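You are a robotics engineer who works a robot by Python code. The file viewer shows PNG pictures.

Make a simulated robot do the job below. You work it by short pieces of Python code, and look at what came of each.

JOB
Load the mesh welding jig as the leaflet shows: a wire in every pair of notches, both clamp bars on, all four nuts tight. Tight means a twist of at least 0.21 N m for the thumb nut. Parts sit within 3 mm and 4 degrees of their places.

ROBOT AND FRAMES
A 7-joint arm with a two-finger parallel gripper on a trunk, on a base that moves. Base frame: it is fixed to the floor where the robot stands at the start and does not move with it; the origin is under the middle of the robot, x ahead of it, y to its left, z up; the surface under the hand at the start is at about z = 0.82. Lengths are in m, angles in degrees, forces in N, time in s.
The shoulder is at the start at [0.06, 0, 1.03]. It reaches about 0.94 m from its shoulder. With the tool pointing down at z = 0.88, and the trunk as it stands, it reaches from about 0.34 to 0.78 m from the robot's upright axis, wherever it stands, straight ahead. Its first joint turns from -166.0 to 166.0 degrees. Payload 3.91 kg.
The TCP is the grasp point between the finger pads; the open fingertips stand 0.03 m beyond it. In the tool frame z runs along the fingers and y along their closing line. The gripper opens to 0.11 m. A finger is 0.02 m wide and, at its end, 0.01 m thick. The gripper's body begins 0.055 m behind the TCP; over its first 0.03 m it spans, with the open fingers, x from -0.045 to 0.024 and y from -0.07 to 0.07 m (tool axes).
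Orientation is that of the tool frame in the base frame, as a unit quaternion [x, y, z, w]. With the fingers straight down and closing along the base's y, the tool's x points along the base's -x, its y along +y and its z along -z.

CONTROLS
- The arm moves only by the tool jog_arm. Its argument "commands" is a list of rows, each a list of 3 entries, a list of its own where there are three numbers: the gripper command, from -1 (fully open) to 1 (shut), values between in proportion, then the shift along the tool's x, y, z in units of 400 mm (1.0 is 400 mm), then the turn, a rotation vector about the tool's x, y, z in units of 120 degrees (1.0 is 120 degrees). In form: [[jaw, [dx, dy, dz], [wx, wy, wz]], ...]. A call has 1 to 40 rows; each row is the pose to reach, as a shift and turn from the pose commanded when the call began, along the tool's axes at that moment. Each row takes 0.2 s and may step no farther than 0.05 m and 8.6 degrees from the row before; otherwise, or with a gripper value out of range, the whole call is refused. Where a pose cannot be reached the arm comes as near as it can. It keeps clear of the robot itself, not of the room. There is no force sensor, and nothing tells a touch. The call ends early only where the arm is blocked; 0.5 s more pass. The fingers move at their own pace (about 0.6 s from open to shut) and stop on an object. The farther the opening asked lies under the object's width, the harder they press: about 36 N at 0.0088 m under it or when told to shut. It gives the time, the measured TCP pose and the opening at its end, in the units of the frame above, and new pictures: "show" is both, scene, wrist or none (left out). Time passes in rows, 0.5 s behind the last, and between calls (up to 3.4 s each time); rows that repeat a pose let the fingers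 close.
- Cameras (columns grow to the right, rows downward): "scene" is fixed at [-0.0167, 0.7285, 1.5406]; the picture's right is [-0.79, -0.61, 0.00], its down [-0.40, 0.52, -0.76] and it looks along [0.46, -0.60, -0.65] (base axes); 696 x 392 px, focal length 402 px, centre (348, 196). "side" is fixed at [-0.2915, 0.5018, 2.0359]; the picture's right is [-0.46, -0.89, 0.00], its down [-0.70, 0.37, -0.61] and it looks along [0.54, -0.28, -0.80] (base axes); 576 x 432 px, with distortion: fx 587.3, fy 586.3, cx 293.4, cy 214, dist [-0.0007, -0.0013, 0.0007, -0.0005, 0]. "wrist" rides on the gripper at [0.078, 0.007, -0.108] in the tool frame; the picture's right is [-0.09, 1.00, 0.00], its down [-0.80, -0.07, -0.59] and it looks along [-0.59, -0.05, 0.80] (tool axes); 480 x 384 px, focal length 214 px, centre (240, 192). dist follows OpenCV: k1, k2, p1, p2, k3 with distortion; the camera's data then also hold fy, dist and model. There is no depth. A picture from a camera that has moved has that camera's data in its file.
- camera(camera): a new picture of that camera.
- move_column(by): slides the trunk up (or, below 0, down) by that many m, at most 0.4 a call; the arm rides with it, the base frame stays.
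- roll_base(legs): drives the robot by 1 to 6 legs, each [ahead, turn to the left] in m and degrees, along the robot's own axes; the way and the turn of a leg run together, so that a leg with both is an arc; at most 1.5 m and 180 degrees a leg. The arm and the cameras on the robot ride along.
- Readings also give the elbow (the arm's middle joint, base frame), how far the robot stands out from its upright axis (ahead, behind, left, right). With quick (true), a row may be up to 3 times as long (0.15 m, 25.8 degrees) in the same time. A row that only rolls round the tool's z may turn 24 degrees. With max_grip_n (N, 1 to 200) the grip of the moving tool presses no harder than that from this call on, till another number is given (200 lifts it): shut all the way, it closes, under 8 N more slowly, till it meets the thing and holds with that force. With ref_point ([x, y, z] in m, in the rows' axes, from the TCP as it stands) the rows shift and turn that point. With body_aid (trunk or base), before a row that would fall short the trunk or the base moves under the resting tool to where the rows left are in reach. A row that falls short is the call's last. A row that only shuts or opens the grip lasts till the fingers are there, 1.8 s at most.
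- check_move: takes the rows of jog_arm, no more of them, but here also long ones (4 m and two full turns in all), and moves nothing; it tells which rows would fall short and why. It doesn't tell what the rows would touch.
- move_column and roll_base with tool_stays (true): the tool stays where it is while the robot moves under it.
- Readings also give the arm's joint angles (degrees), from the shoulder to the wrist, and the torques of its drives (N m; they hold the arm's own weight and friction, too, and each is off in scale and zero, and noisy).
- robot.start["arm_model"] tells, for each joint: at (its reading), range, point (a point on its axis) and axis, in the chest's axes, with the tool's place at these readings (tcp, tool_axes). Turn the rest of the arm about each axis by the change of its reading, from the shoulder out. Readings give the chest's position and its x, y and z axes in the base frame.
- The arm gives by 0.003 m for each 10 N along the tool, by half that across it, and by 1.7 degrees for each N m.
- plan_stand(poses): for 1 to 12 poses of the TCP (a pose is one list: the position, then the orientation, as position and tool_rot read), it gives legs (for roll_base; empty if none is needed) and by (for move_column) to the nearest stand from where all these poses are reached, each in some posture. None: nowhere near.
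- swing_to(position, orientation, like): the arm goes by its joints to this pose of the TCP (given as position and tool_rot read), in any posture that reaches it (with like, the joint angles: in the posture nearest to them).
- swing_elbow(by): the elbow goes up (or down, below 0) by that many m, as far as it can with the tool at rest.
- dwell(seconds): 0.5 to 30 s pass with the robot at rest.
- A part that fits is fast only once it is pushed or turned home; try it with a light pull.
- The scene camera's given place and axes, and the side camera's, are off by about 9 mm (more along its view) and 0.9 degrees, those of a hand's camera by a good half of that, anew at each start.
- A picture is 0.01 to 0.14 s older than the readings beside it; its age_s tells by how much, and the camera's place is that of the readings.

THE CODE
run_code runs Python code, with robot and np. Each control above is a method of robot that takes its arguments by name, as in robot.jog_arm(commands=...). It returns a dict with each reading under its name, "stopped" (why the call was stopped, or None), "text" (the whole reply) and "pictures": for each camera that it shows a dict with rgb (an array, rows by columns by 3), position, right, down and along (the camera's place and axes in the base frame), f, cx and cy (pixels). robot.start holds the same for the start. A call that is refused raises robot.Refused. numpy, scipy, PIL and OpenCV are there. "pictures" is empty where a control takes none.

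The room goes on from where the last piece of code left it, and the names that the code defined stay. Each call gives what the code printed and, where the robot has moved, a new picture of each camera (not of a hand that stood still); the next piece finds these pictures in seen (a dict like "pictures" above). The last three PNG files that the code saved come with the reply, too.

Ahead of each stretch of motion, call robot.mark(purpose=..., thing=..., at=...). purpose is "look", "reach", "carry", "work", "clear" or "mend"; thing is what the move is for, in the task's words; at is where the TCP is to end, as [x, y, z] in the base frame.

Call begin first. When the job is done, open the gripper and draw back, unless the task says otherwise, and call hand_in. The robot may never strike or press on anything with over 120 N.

Request:
begin()

```text
The code runs in /workdir/runs/start0.
t: 0.0
position: [0.302, -0.3161, 1.1408]
tool_rot: [0.0, 1.0, 0.0, 0.001]
grip_width: 0.11
joint angles: [15.4, 2.8, -38.5, 104.1, 1.8, 73.8, -54.4]
joint torques: [0.99, -8.14, -0.56, -7.18, -0.04, -0.01, -0.1]
elbow: [0.0989, -0.0372, 1.4074]
trunk travel left (down, up): [-0.475, 0.135]
robot x, y, heading: [0.0002, -0.0046, -0.1]
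stands out: [0.357, 0.25, 0.258, 0.387]
chest position: [-0.0002, 0.0015, 1.03]
chest axes: [[1.0, 0.0, 0.0], [0.0, 1.0, 0.0], [0.0, 0.0, 1.0]]
at 0 s; pictures: scene, wrist, side
```

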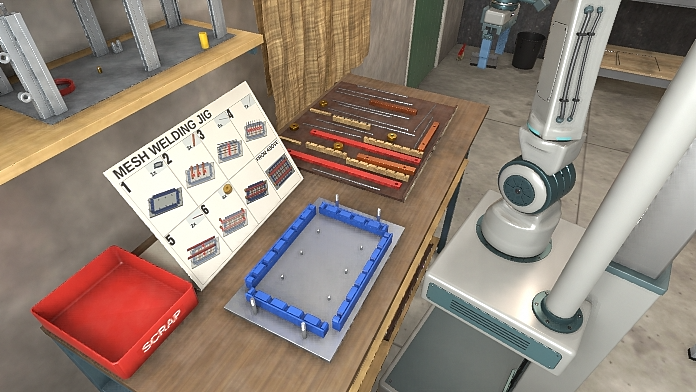

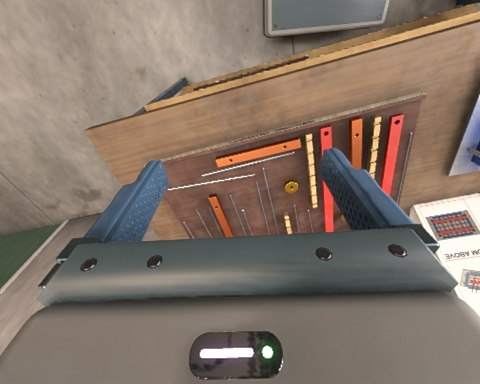

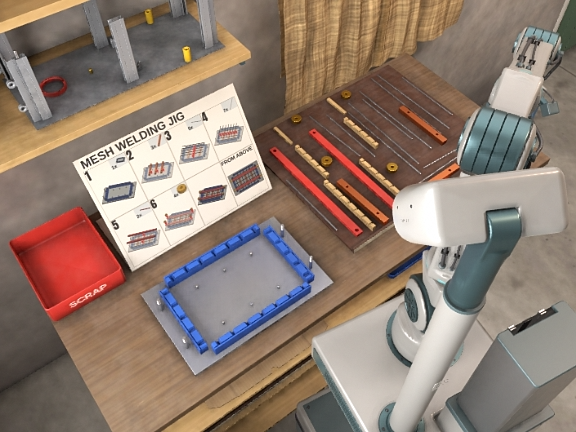

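```python
from PIL import Image
import cv2, os
print(os.getcwd())
print(robot.start.keys())
for k,v in robot.start.items():
    if k not in('pictures',): print(k, v)
P=robot.start['pictures']
for k,p in P.items():
    print(k,{a:b for a,b in p.items() if a!='rgb'})
def crop(img,box,s,name):
    im=Image.fromarray(img).crop(box)
    im=im.resize((int(im.width*s),int(im.height*s)),Image.LANCZOS); im.save(name)
crop(P['scene']['rgb'],(95,70,315,300),5,'a.png')
crop(P['side']['rgb'],(65,75,285,280),5,'b.png')
crop(P['side']['rgb'],(260,45,490,260),5,'c.png')
```

```text
/workdir/runs/start0
dict_keys(['stopped', 'text', 't', 'position', 'tool_rot', 'grip_width', 'joint angles', 'joint torques', 'elbow', 'trunk travel left (down, up)', 'robot x, y, heading', 'stands out', 'chest position', 'chest axes', 'pictures', 'arm_model'])
stopped None
text t: 0.0
position: [0.302, -0.3161, 1.1408]
tool_rot: [0.0, 1.0, 0.0, 0.001]
grip_width: 0.11
joint angles: [15.4, 2.8, -38.5, 104.1, 1.8, 73.8, -54.4]
joint torques: [0.99, -8.14, -0.56, -7.18, -0.04, -0.01, -0.1]
elbow: [0.0989, -0.0372, 1.4074]
trunk travel left (down, up): [-0.475, 0.135]
robot x, y, heading: [0.0002, -0.0046, -0.1]
stands out: [0.357, 0.25, 0.258, 0.387]
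chest position: [-0.0002, 0.0015, 1.03]
chest axes: [[1.0, 0.0, 0.0], [0.0, 1.0, 0.0], [0.0, 0.0, 1.0]]
t 0.0
position [0.302, -0.3161, 1.1408]
tool_rot [0.0, 1.0, 0.0, 0.001]
grip_width 0.11
joint angles [15.4, 2.8, -38.5, 104.1, 1.8, 73.8, -54.4]
joint torques [0.99, -8.14, -0.56, -7.18, -0.04, -0.01, -0.1]
elbow [0.0989, -0.0372, 1.4074]
trunk travel left (down, up) [-0.475, 0.135]
robot x, y, heading [0.0002, -0.0046, -0.1]
stands out [0.357, 0.25, 0.258, 0.387]
chest position [-0.0002, 0.0015, 1.03]
chest axes [[1.0, 0.0, 0.0], [0.0, 1.0, 0.0], [0.0, 0.0, 1.0]]
arm_model {'at': [15.44, 2.77, -38.5, 104.06, 1.79, 73.78, -54.41], 'range': [[-164.0, 164.0], [-84.0, 118.0], [-147.0, 147.0], [2.0, 147.0], [-164.0, 164.0], [-115.0, 115.0], [-172.0, 172.0]], 'point': [[0.06, 0.0, -0.1599], [0.06, 0.0, 0.0001], [0.0653, -0.0015, 0.1139], [0.0999, -0.0354, 0.3782], [0.1696, -0.1308, 0.3832], [0.3026, -0.3166, 0.3167], [0.3026, -0.3166, 0.2467]], 'axis': [[0.0, 0.0, -1.0], [0.2662, 0.9639, 0.0], [0.0465, -0.0128, 0.9988], [0.8077, 0.5889, -0.03], [0.5589, -0.7808, -0.2793], [0.8131, 0.5821, 0.0], [0.0, 0.0, -1.0]], 'slides': [False, False, False, False, False, False, False], 'tcp': [0.3026, -0.3166, 0.1117], 'tool_axes': [[-1.0, -0.0001, 0.0], [-0.0001, 1.0, 0.0], [0.0, 0.0, -1.0]]}
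scene {'position': array([-0.0167,  0.7285,  1.5406]), 'right': array([-0.7946, -0.6071,  0.    ]), 'down': array([-0.3955,  0.5177, -0.7586]), 'along': array([ 0.4606, -0.6028, -0.6515]), 'f': 401.5, 'cx': 348.0, 'cy': 196.0, 'age_s': 0.08}
wrist {'position': array([ 0.2233, -0.31  ,  1.2499]), 'right': array([0.0864, 0.9962, 0.0015]), 'down': array([ 0.802 , -0.0704,  0.5932]), 'along': array([ 0.5911, -0.0501, -0.8051]), 'f': 214.4, 'cx': 240.0, 'cy': 192.0, 'age_s': 0.03}
side {'position': array([-0.2915,  0.5018,  2.0359]), 'right': array([-0.4628, -0.8864,  0.    ]), 'down': array([-0.705 ,  0.3681, -0.6063]), 'along': array([ 0.5374, -0.2806, -0.7953]), 'f': 587.3, 'cx': 293.4, 'cy': 214.0, 'fy': 586.3, 'dist': array([-0.0007, -0.0013,  0.0007, -0.0005,  0.    ]), 'model': 'radial', 'age_s': 0.111}
at 0 s; pictures: a.png, b.png, c.png
```

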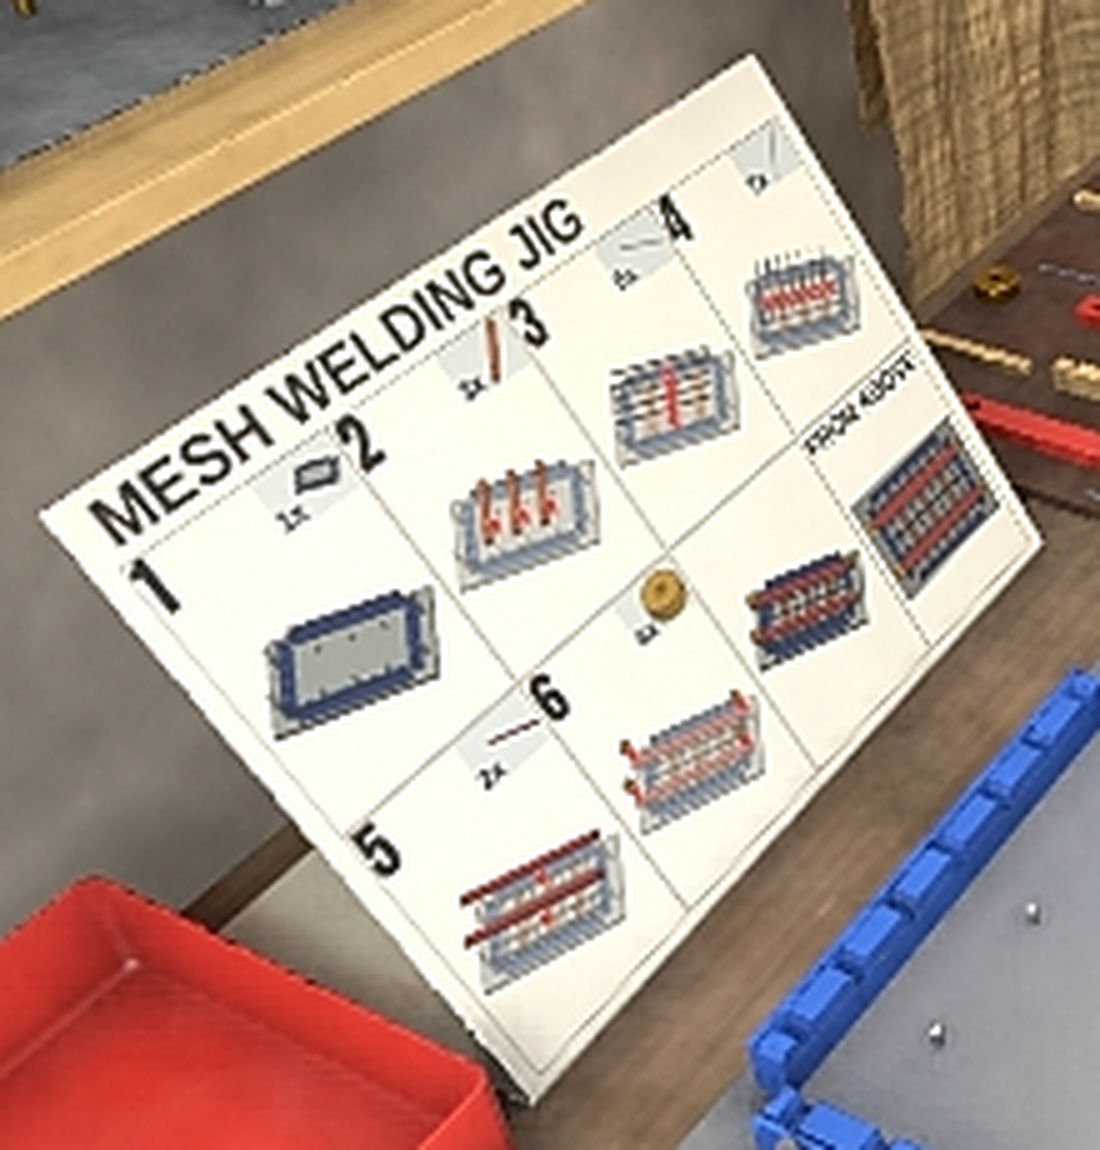

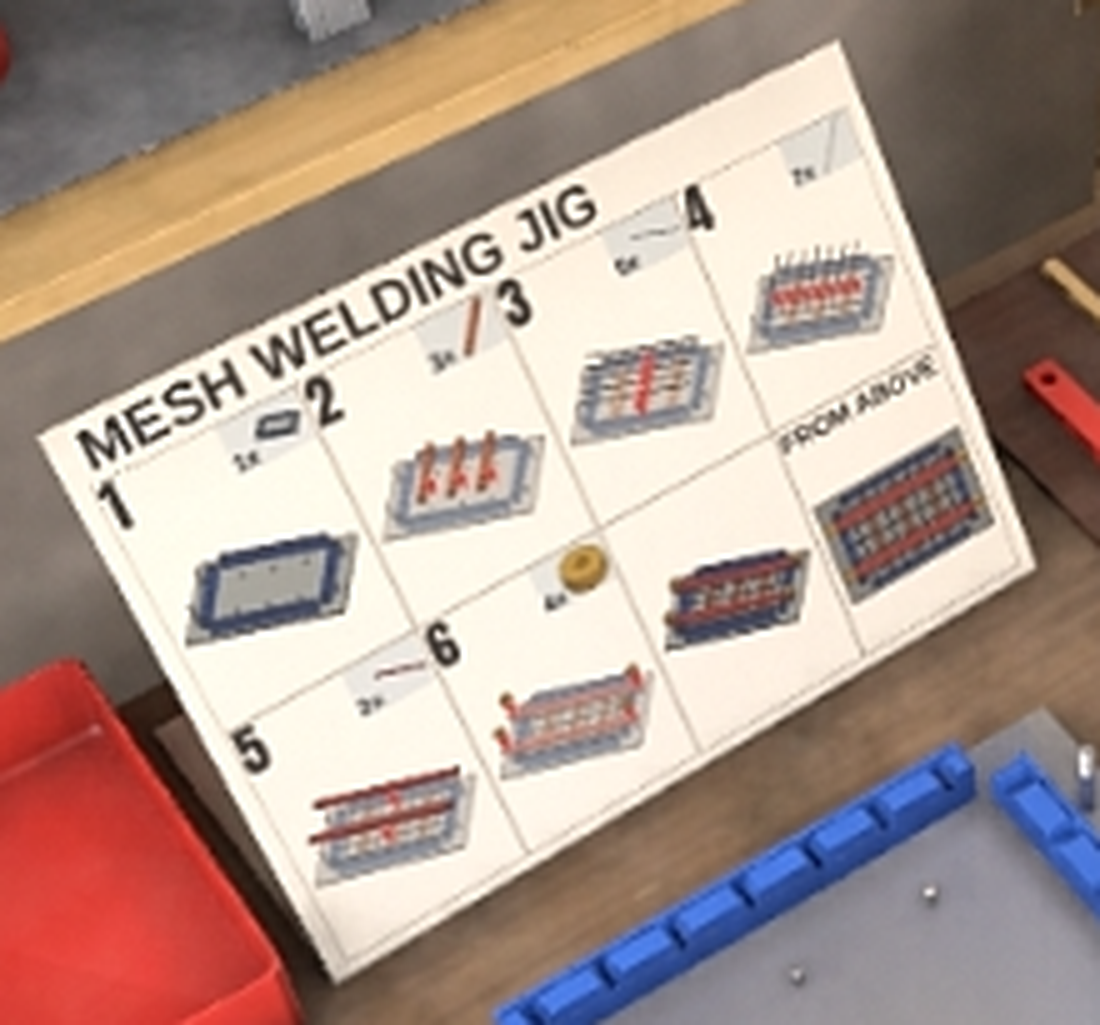

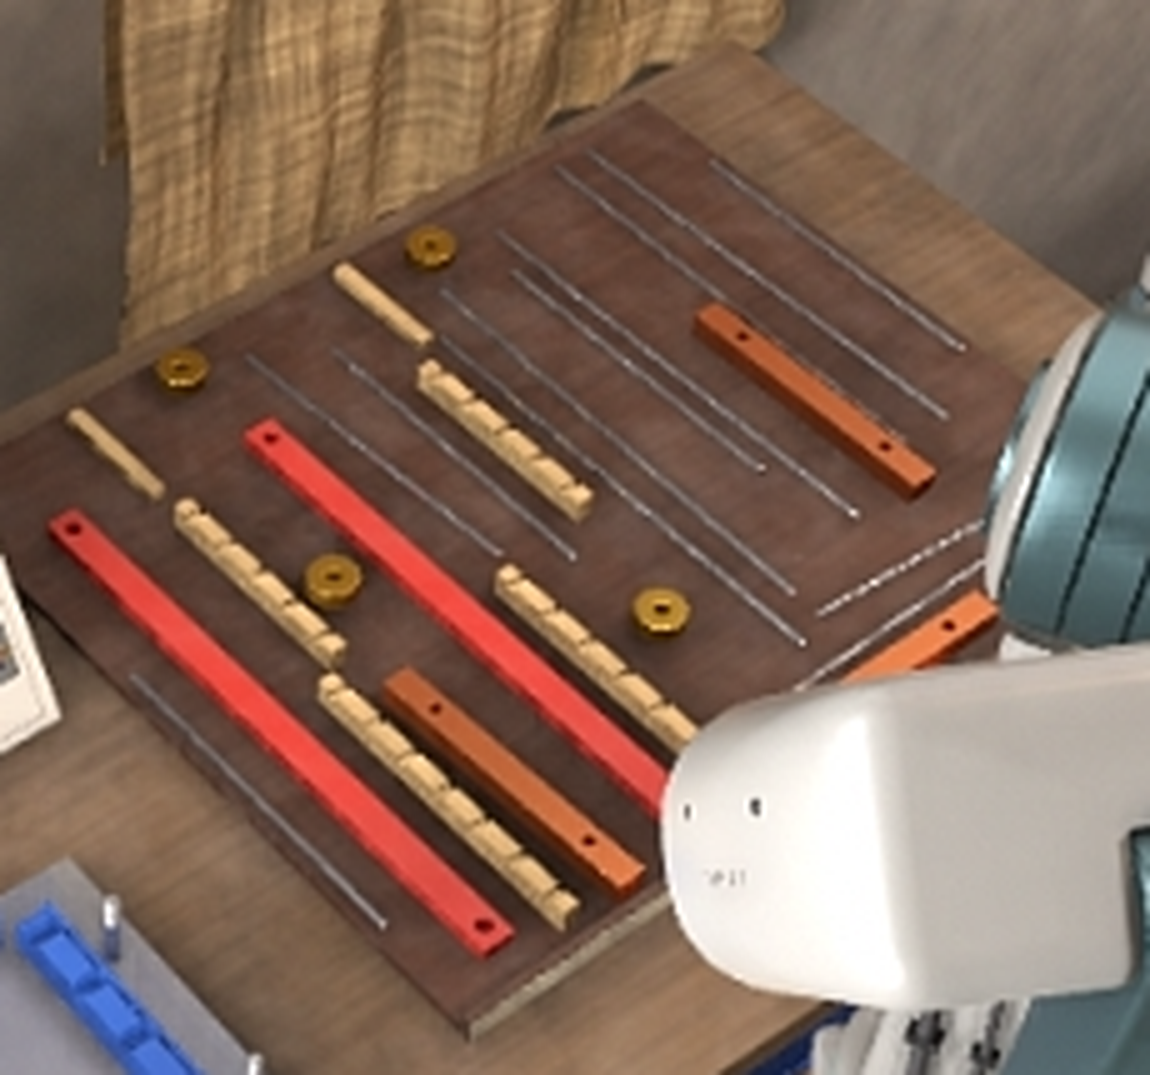

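```python
crop(P['scene']['rgb'],(215,185,415,370),6,'a.png')
crop(P['side']['rgb'],(135,205,345,385),6,'b.png')
crop(P['wrist']['rgb'],(130,80,480,260),4,'c.png')
```

```text
at 0 s; pictures: a.png, b.png, c.png
```

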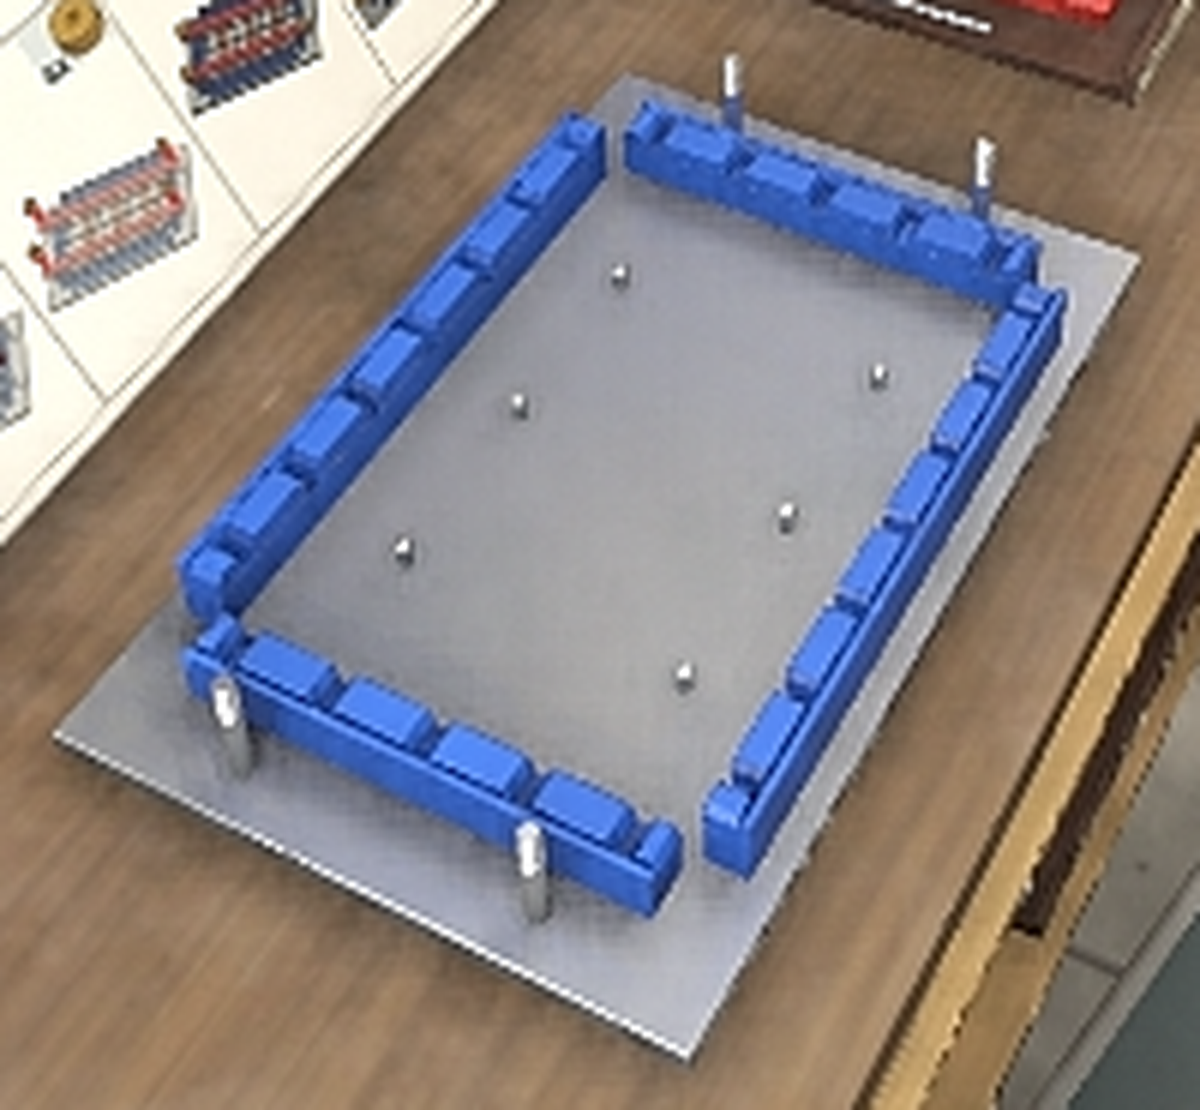

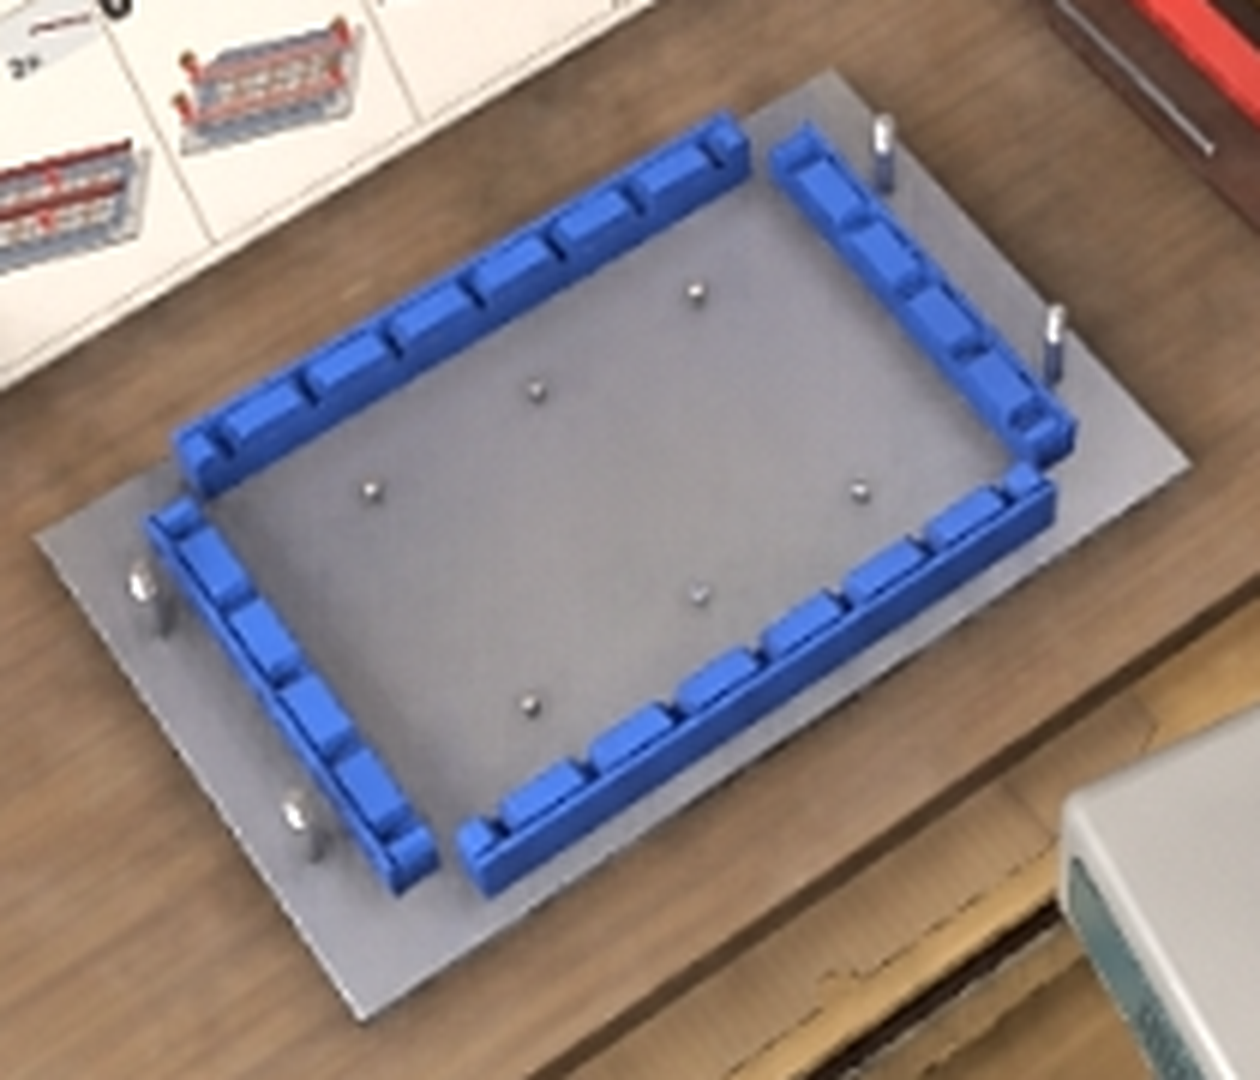

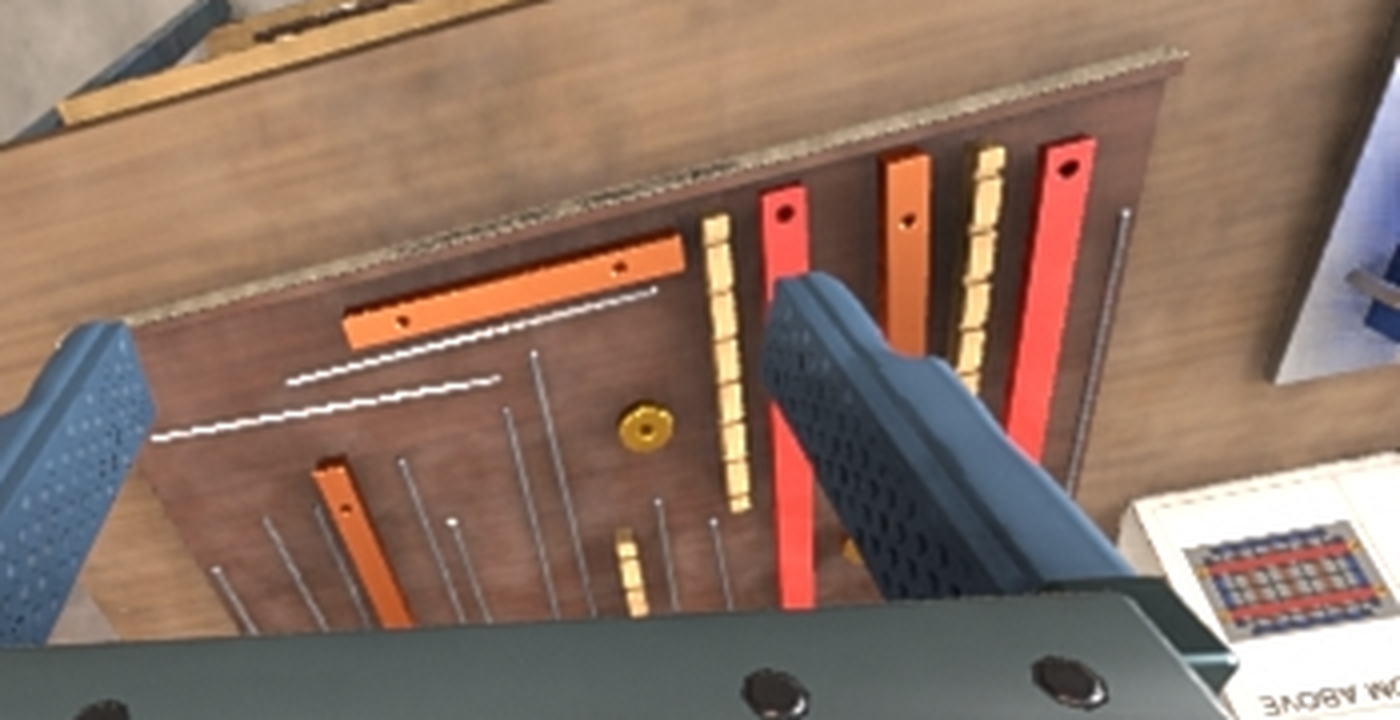

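```python
from scipy.spatial.transform import Rotation as Rot
from scipy.optimize import least_squares
np.set_printoptions(precision=4,suppress=True,linewidth=150)
def camR(c): 
    R=np.array([c['right'],c['down'],c['along']],float)
    u,s,vt=np.linalg.svd(R); return u@vt
def proj(c,X):
    X=np.asarray(X,float); q=(X-c['position'])@camR(c).T
    x=q[...,0]/q[...,2]; y=q[...,1]/q[...,2]
    if 'dist' in c:
        k1,k2,p1,p2,k3=c['dist']; r2=x*x+y*y; rad=1+k1*r2+k2*r2*r2
        x,y=x*rad+2*p1*x*y+p2*(r2+2*x*x), y*rad+p1*(r2+2*y*y)+2*p2*x*y
    return np.stack([c['cx']+c['f']*x, c['cy']+c.get('fy',c['f'])*y],-1)
def ray(c,uv):
    uv=np.asarray(uv,float)
    x=(uv[...,0]-c['cx'])/c['f']; y=(uv[...,1]-c['cy'])/c.get('fy',c['f'])
    d=np.stack([x,y,np.ones_like(x)],-1)@camR(c)
    return d/np.linalg.norm(d,axis=-1,keepdims=True)
def onz(c,uv,z):
    d=ray(c,uv); t=(z-c['position'][2])/d[...,2]
    return c['position']+d*t[...,None]
def tri(obs):
    A=np.zeros((3,3));b=np.zeros(3)
    for c,uv in obs:
        d=ray(c,uv); M=np.eye(3)-np.outer(d,d); A+=M; b+=M@c['position']
    X=np.linalg.solve(A,b)
    return X,[np.round(proj(c,X)-uv,1) for c,uv in obs]
# coordinates: continuous, pixel corner = 0
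def ortho(c,x0,x1,y0,y1,z,res=0.0005,interp=cv2.INTER_CUBIC):
    # picture up = +x, left = +y
    xs=np.arange(x1,x0,-res)-res/2; ys=np.arange(y1,y0,-res)-res/2
    Y,X=np.meshgrid(ys,xs); W=np.stack([X,Y,np.full_like(X,z)],-1)
    uv=proj(c,W).astype(np.float32)-0.5
    return cv2.remap(c['rgb'],uv[...,0],uv[...,1],interp)
sc=lambda u,v:np.array([215+u/6,185+v/6]); sd=lambda u,v:np.array([135+u/6,205+v/6])
pts={'c_far_right':((628,72),(832,68)),'c_near_right':((1138,259),(1192,464)),'c_near_left':((690,1057),(363,1018)),'c_far_left':((53,737),(35,539)),
'p1':((620,273),(696,291)),'p2':((519,403),(536,390)),'p3':((404,549),(372,490)),'p4':((878,374),(860,490)),'p5':((787,515),(699,594)),'p6':((684,674),(531,704)),
's1':((731,60),(884,120)),'s2':((985,143),(1055,311)),'s3':((225,685),(140,568)),'s4':((530,830),(293,797))}
for k,(a,b) in pts.items():
    print(k,*tri([(P['scene'],sc(*a)),(P['side'],sd(*b))]))
Image.fromarray(ortho(P['side'],0.2,0.9,-0.7,0.5,0.84,0.0008)).save('a.png')
Image.fromarray(ortho(P['scene'],0.2,0.9,-0.7,0.5,0.84,0.0008)).save('b.png')
Image.fromarray(ortho(P['wrist'],0.2,0.9,-0.7,0.5,0.84,0.0008)).save('c.png')
```

```text
c_far_right [0.5373 0.1269 0.8365] [array([0.4, 0.3]), array([-0.3, -0.4])]
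c_near_right [0.2965 0.0877 0.8348] [array([0.2, 0.2]), array([-0.1, -0.2])]
c_near_left [0.2299 0.4628 0.8381] [array([-1. , -1.7]), array([0.2, 1.7])]
c_far_left [0.4826 0.5022 0.8199] [array([-0.4, -0.3]), array([0.2, 0.5])]
p1 [0.4563 0.2279 0.8417] [array([0.1, 0.1]), array([-0.1, -0.1])]
p2 [0.4421 0.3042 0.842 ] [array([-0.1, -0.1]), array([0. , 0.1])]
p3 [0.4317 0.3786 0.8375] [array([-0.3, -0.3]), array([0.1, 0.4])]
p4 [0.3396 0.2117 0.846 ] [array([-0.1, -0.1]), array([0. , 0.1])]
p5 [0.3271 0.2863 0.8448] [array([-0.3, -0.4]), array([0.1, 0.5])]
p6 [0.3144 0.3612 0.8433] [array([-0.5, -0.6]), array([0.2, 0.7])]
s1 [0.4715 0.1344 0.883 ] [array([0.3, 0.3]), array([-0.2, -0.4])]
s2 [0.3537 0.1197 0.8906] [array([0.3, 0.3]), array([-0.2, -0.4])]
s3 [0.4181 0.4715 0.8725] [array([-0.7, -0.7]), array([0.3, 0.8])]
s4 [0.297  0.4554 0.8859] [array([-0.9, -1.1]), array([0.3, 1.3])]
at 0 s; pictures: a.png, b.png, c.png
```

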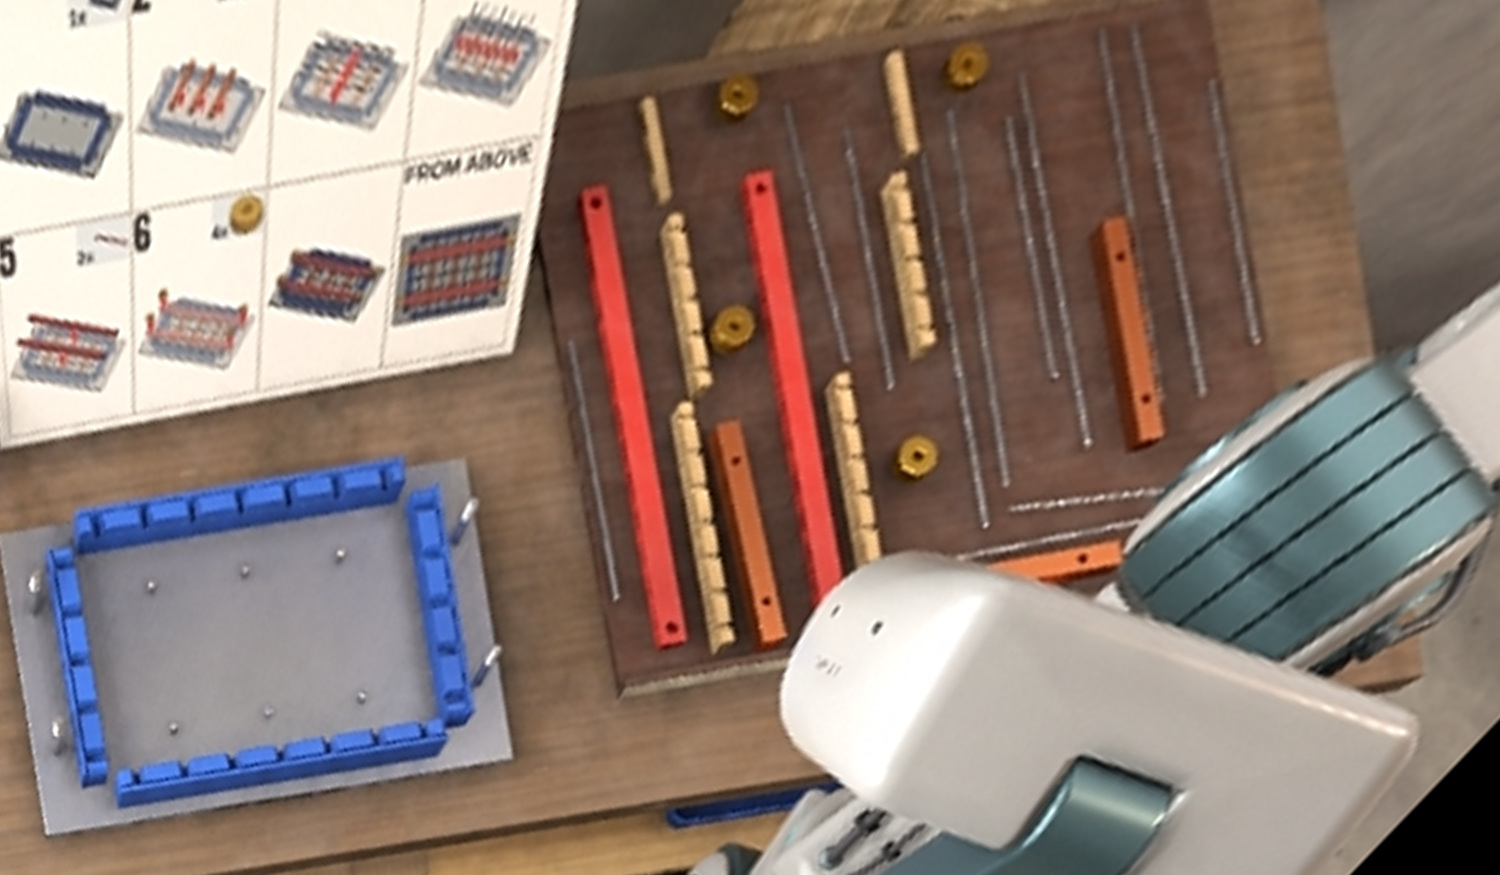

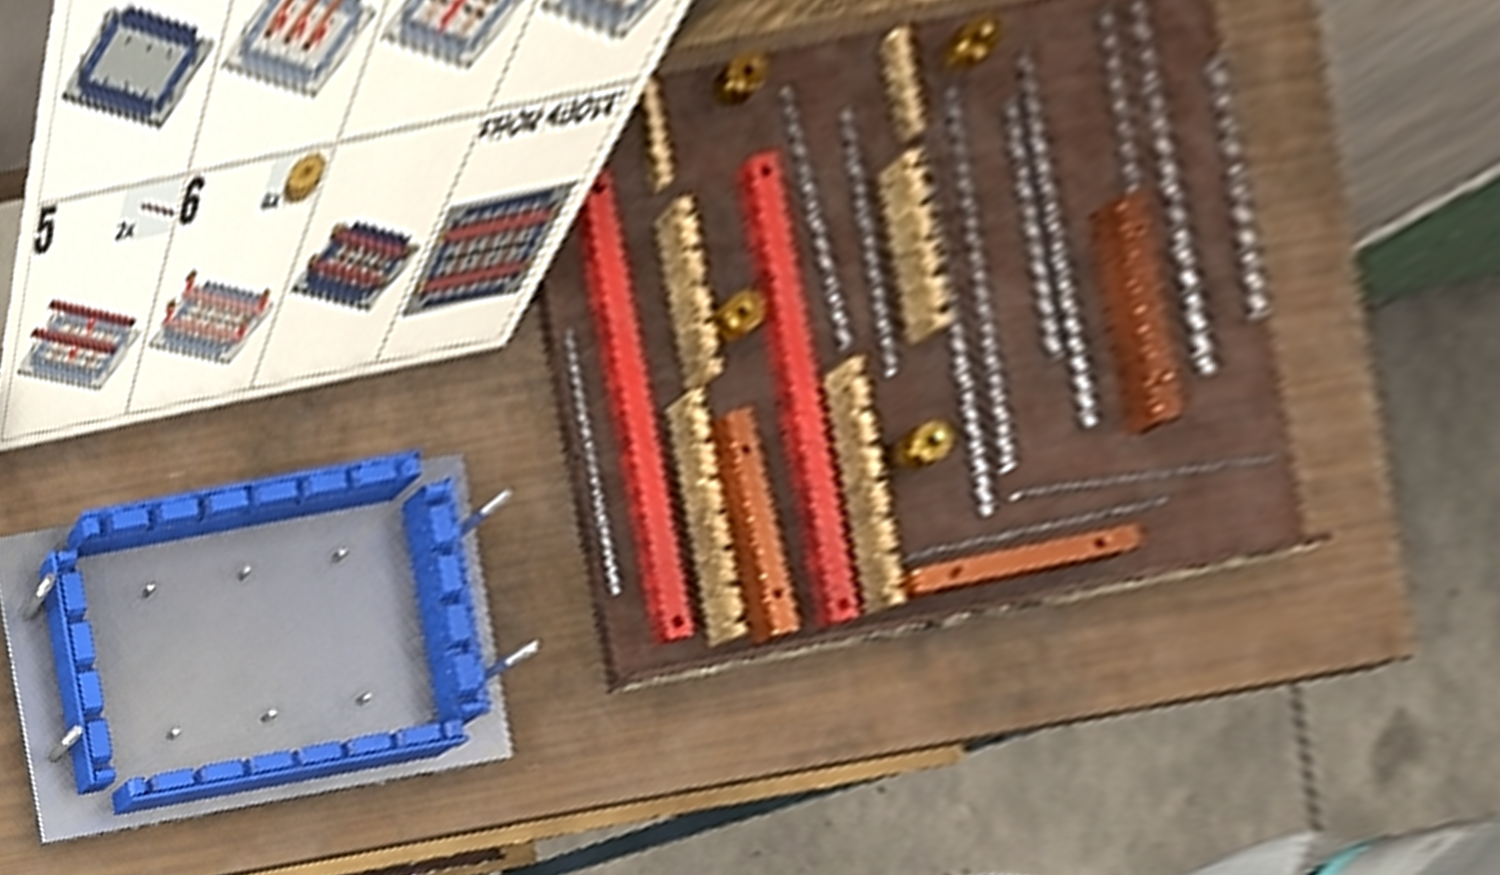

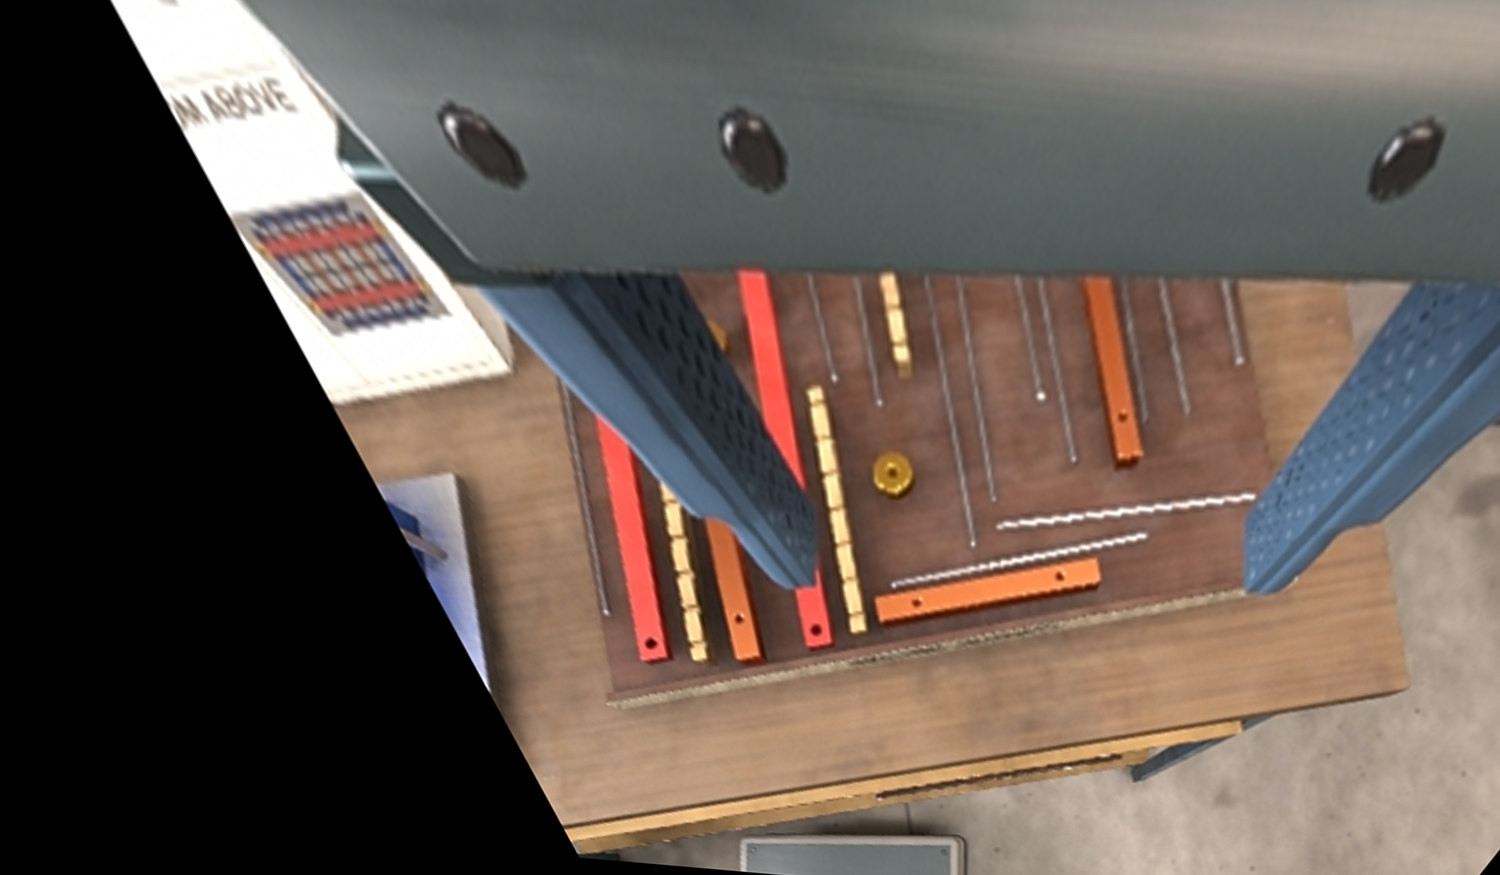

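```python
crop(P['scene']['rgb'],(330,130,696,392),3.5,'a.png')
crop(P['side']['rgb'],(180,220,576,432),3.5,'b.png')
crop(P['wrist']['rgb'],(60,0,480,160),3.5,'c.png')
q=[0,1,0,0]
for ps in ([[0.85,-0.27,0.86]+q],[[0.82,-0.09,0.86]+q],[[0.73,-0.49,0.86]+q],[[0.85,-0.27,0.86]+q,[0.418,0.4715,0.92]+q,[0.354,0.12,0.92]+q,[0.73,-0.49,0.86]+q]):
    try: print(robot.plan_stand(poses=ps)['text'])
    except Exception as e: print(e)
```

```text
legs: None
by: None
legs: None
by: None
legs: [[0.0, -80.5], [0.4562, 0.0], [0.0, 80.5]]
by: 0.0
legs: None
by: None
at 0 s; pictures: scene, wrist, side, a.png, b.png, c.png
```

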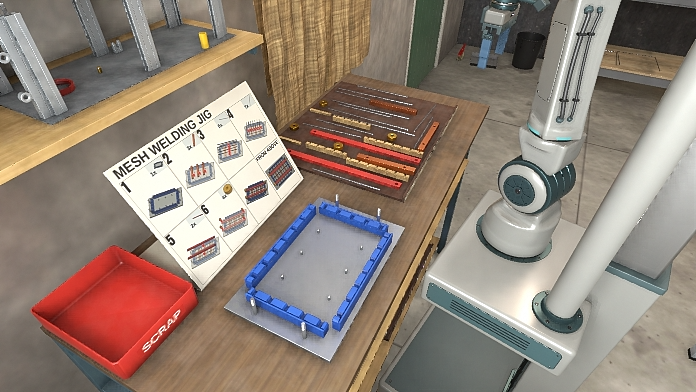

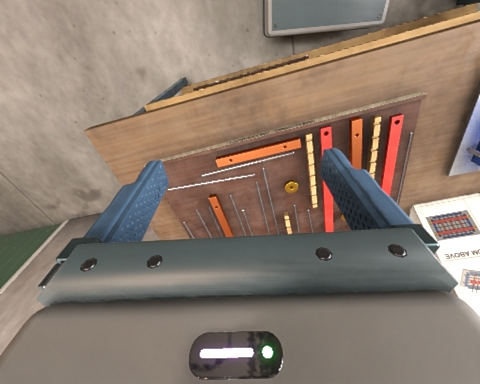

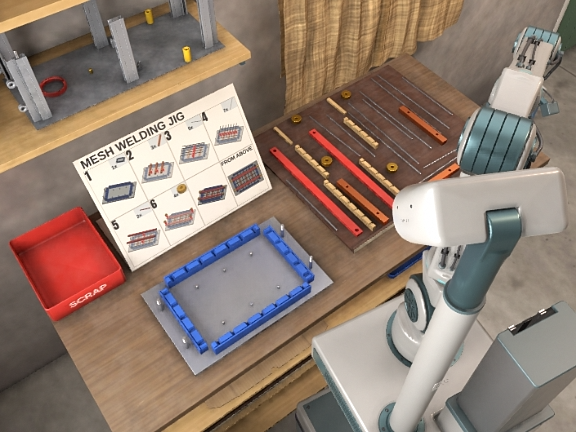

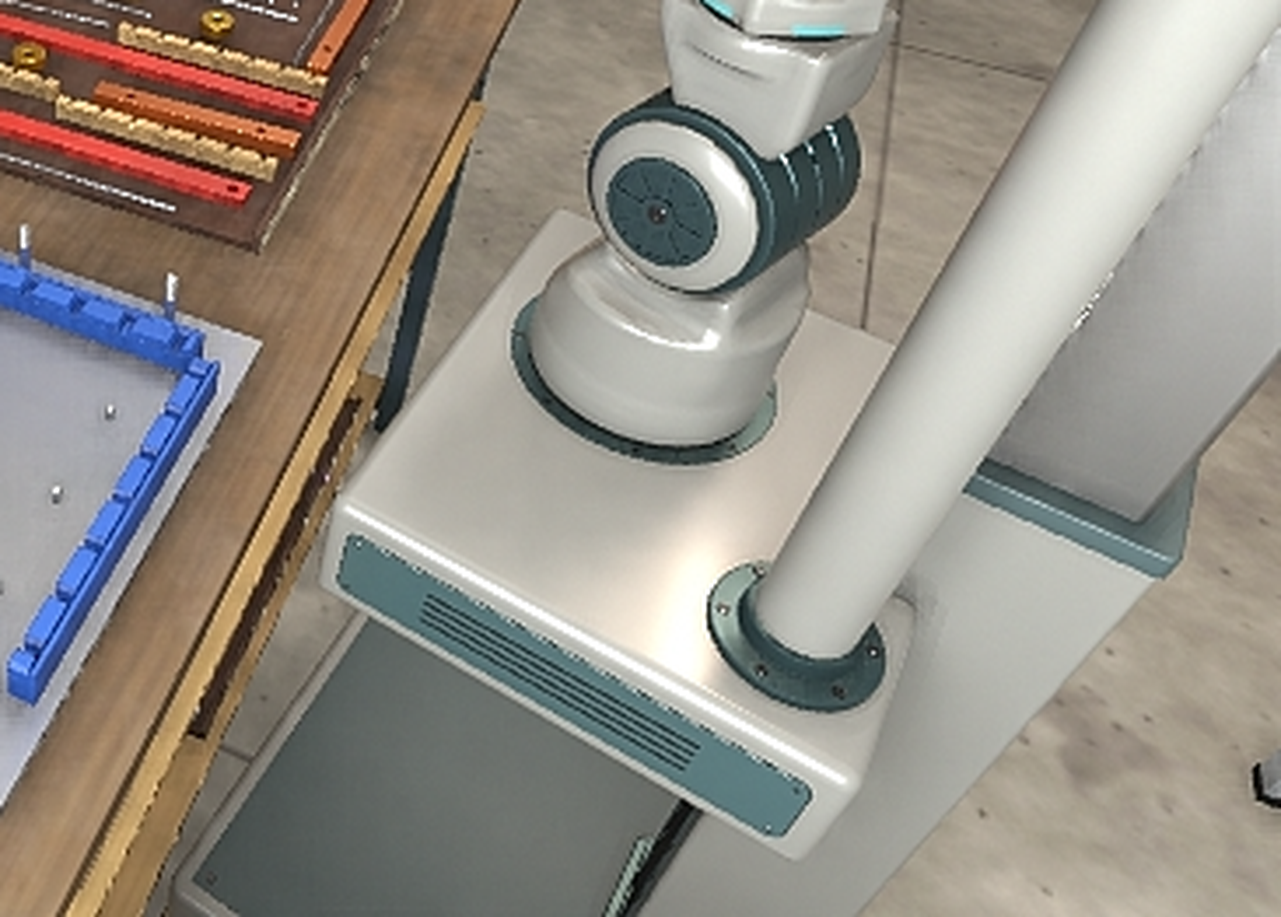

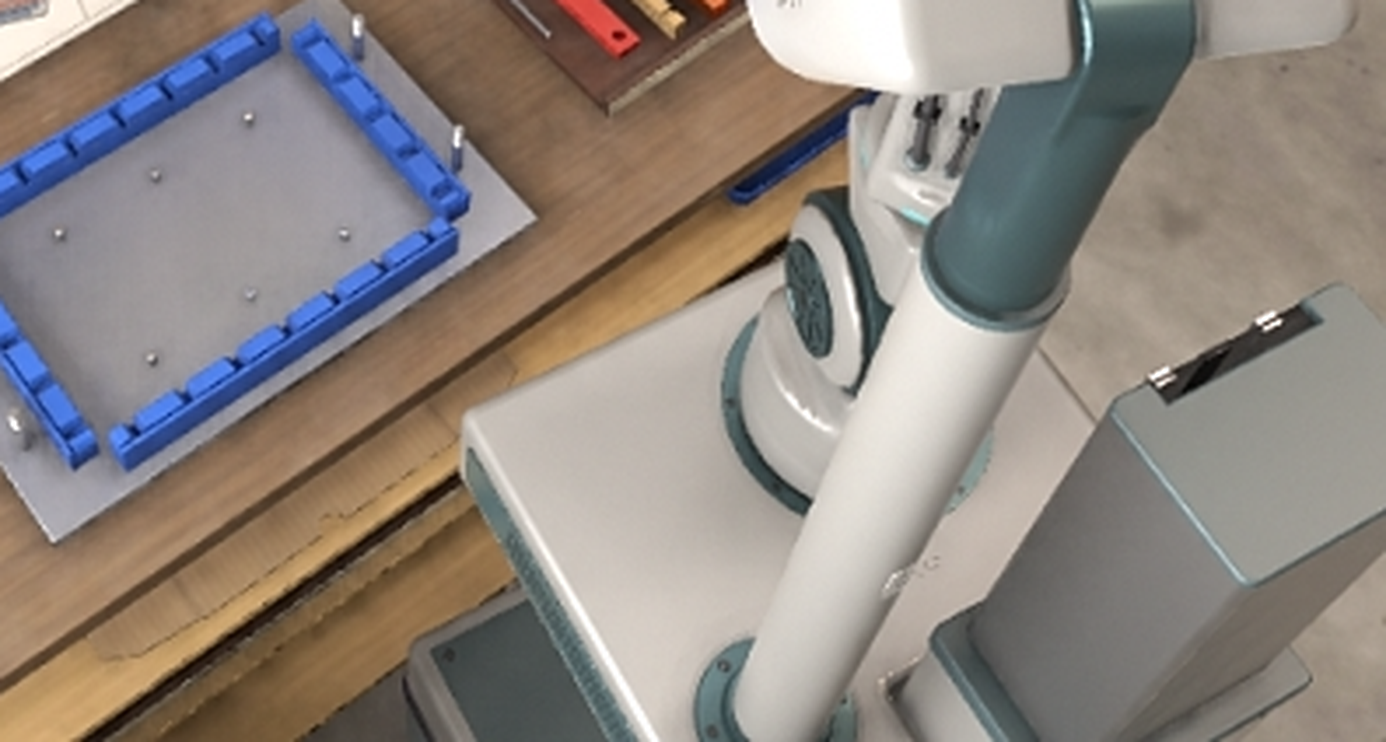

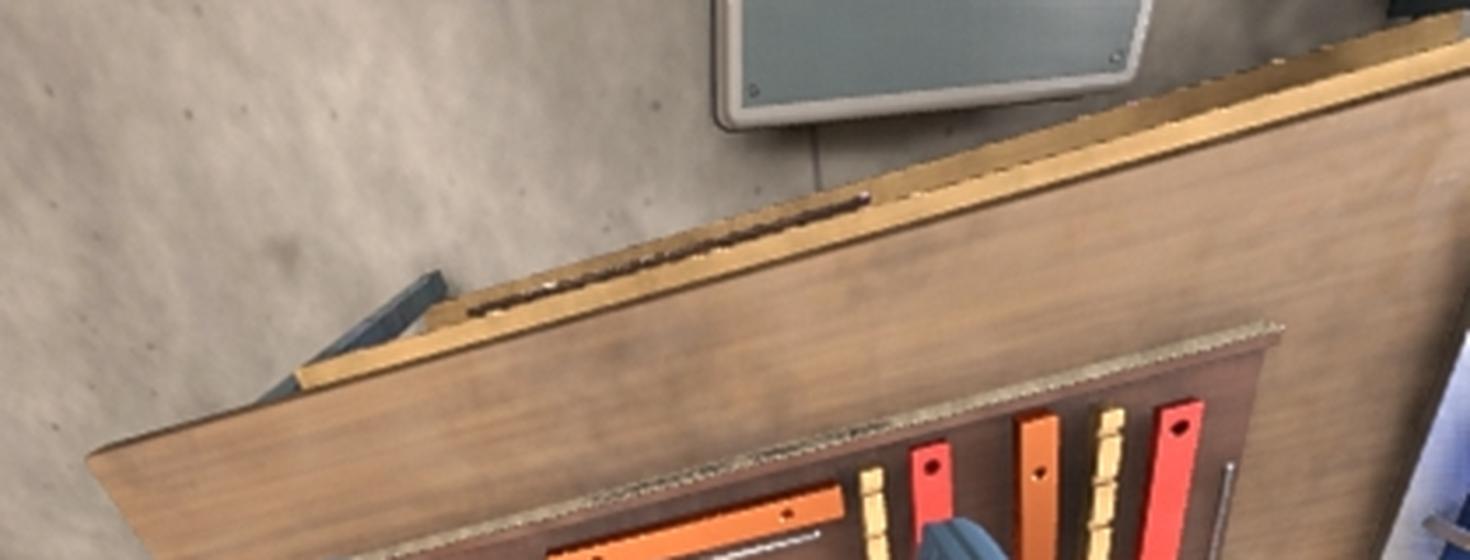

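```python
def snap(cam,n=1):
    rs=[robot.camera(camera=cam) for i in range(n)]
    cs=[r['pictures'][cam] for r in rs]
    c=dict(cs[-1]); c['rgb']=np.clip(np.mean([x['rgb'].astype(np.float32) for x in cs],0)+0.5,0,255).astype(np.uint8)
    c['raw']=[x['rgb'] for x in cs]
    c['r']={k:v for k,v in rs[-1].items() if k!='pictures'}
    return c
S0={k:snap(k,6) for k in ('scene','side','wrist')}
for k,c in S0.items():
    print(k,np.std(c['raw'][0].astype(float)-c['raw'][1]),c['position'],c['along'])
print(S0['wrist']['r'])
crop(S0['scene']['rgb'],(265,65,495,210),6,'a.png')
crop(S0['side']['rgb'],(260,45,490,260),6,'b.png')
crop(S0['wrist']['rgb'],(150,85,440,245),5,'c.png')
```

```text
scene 1.1690813025229323 [-0.0167  0.7285  1.5406] [ 0.4606 -0.6028 -0.6515]
side 1.143272594006244 [-0.2915  0.5018  2.0359] [ 0.5374 -0.2806 -0.7953]
wrist 1.195649704499548 [ 0.2233 -0.31    1.2499] [ 0.5911 -0.0501 -0.8051]
{'stopped': None, 'text': 'taken', 'taken': ''}
at 0 s; pictures: a.png, b.png, c.png
```

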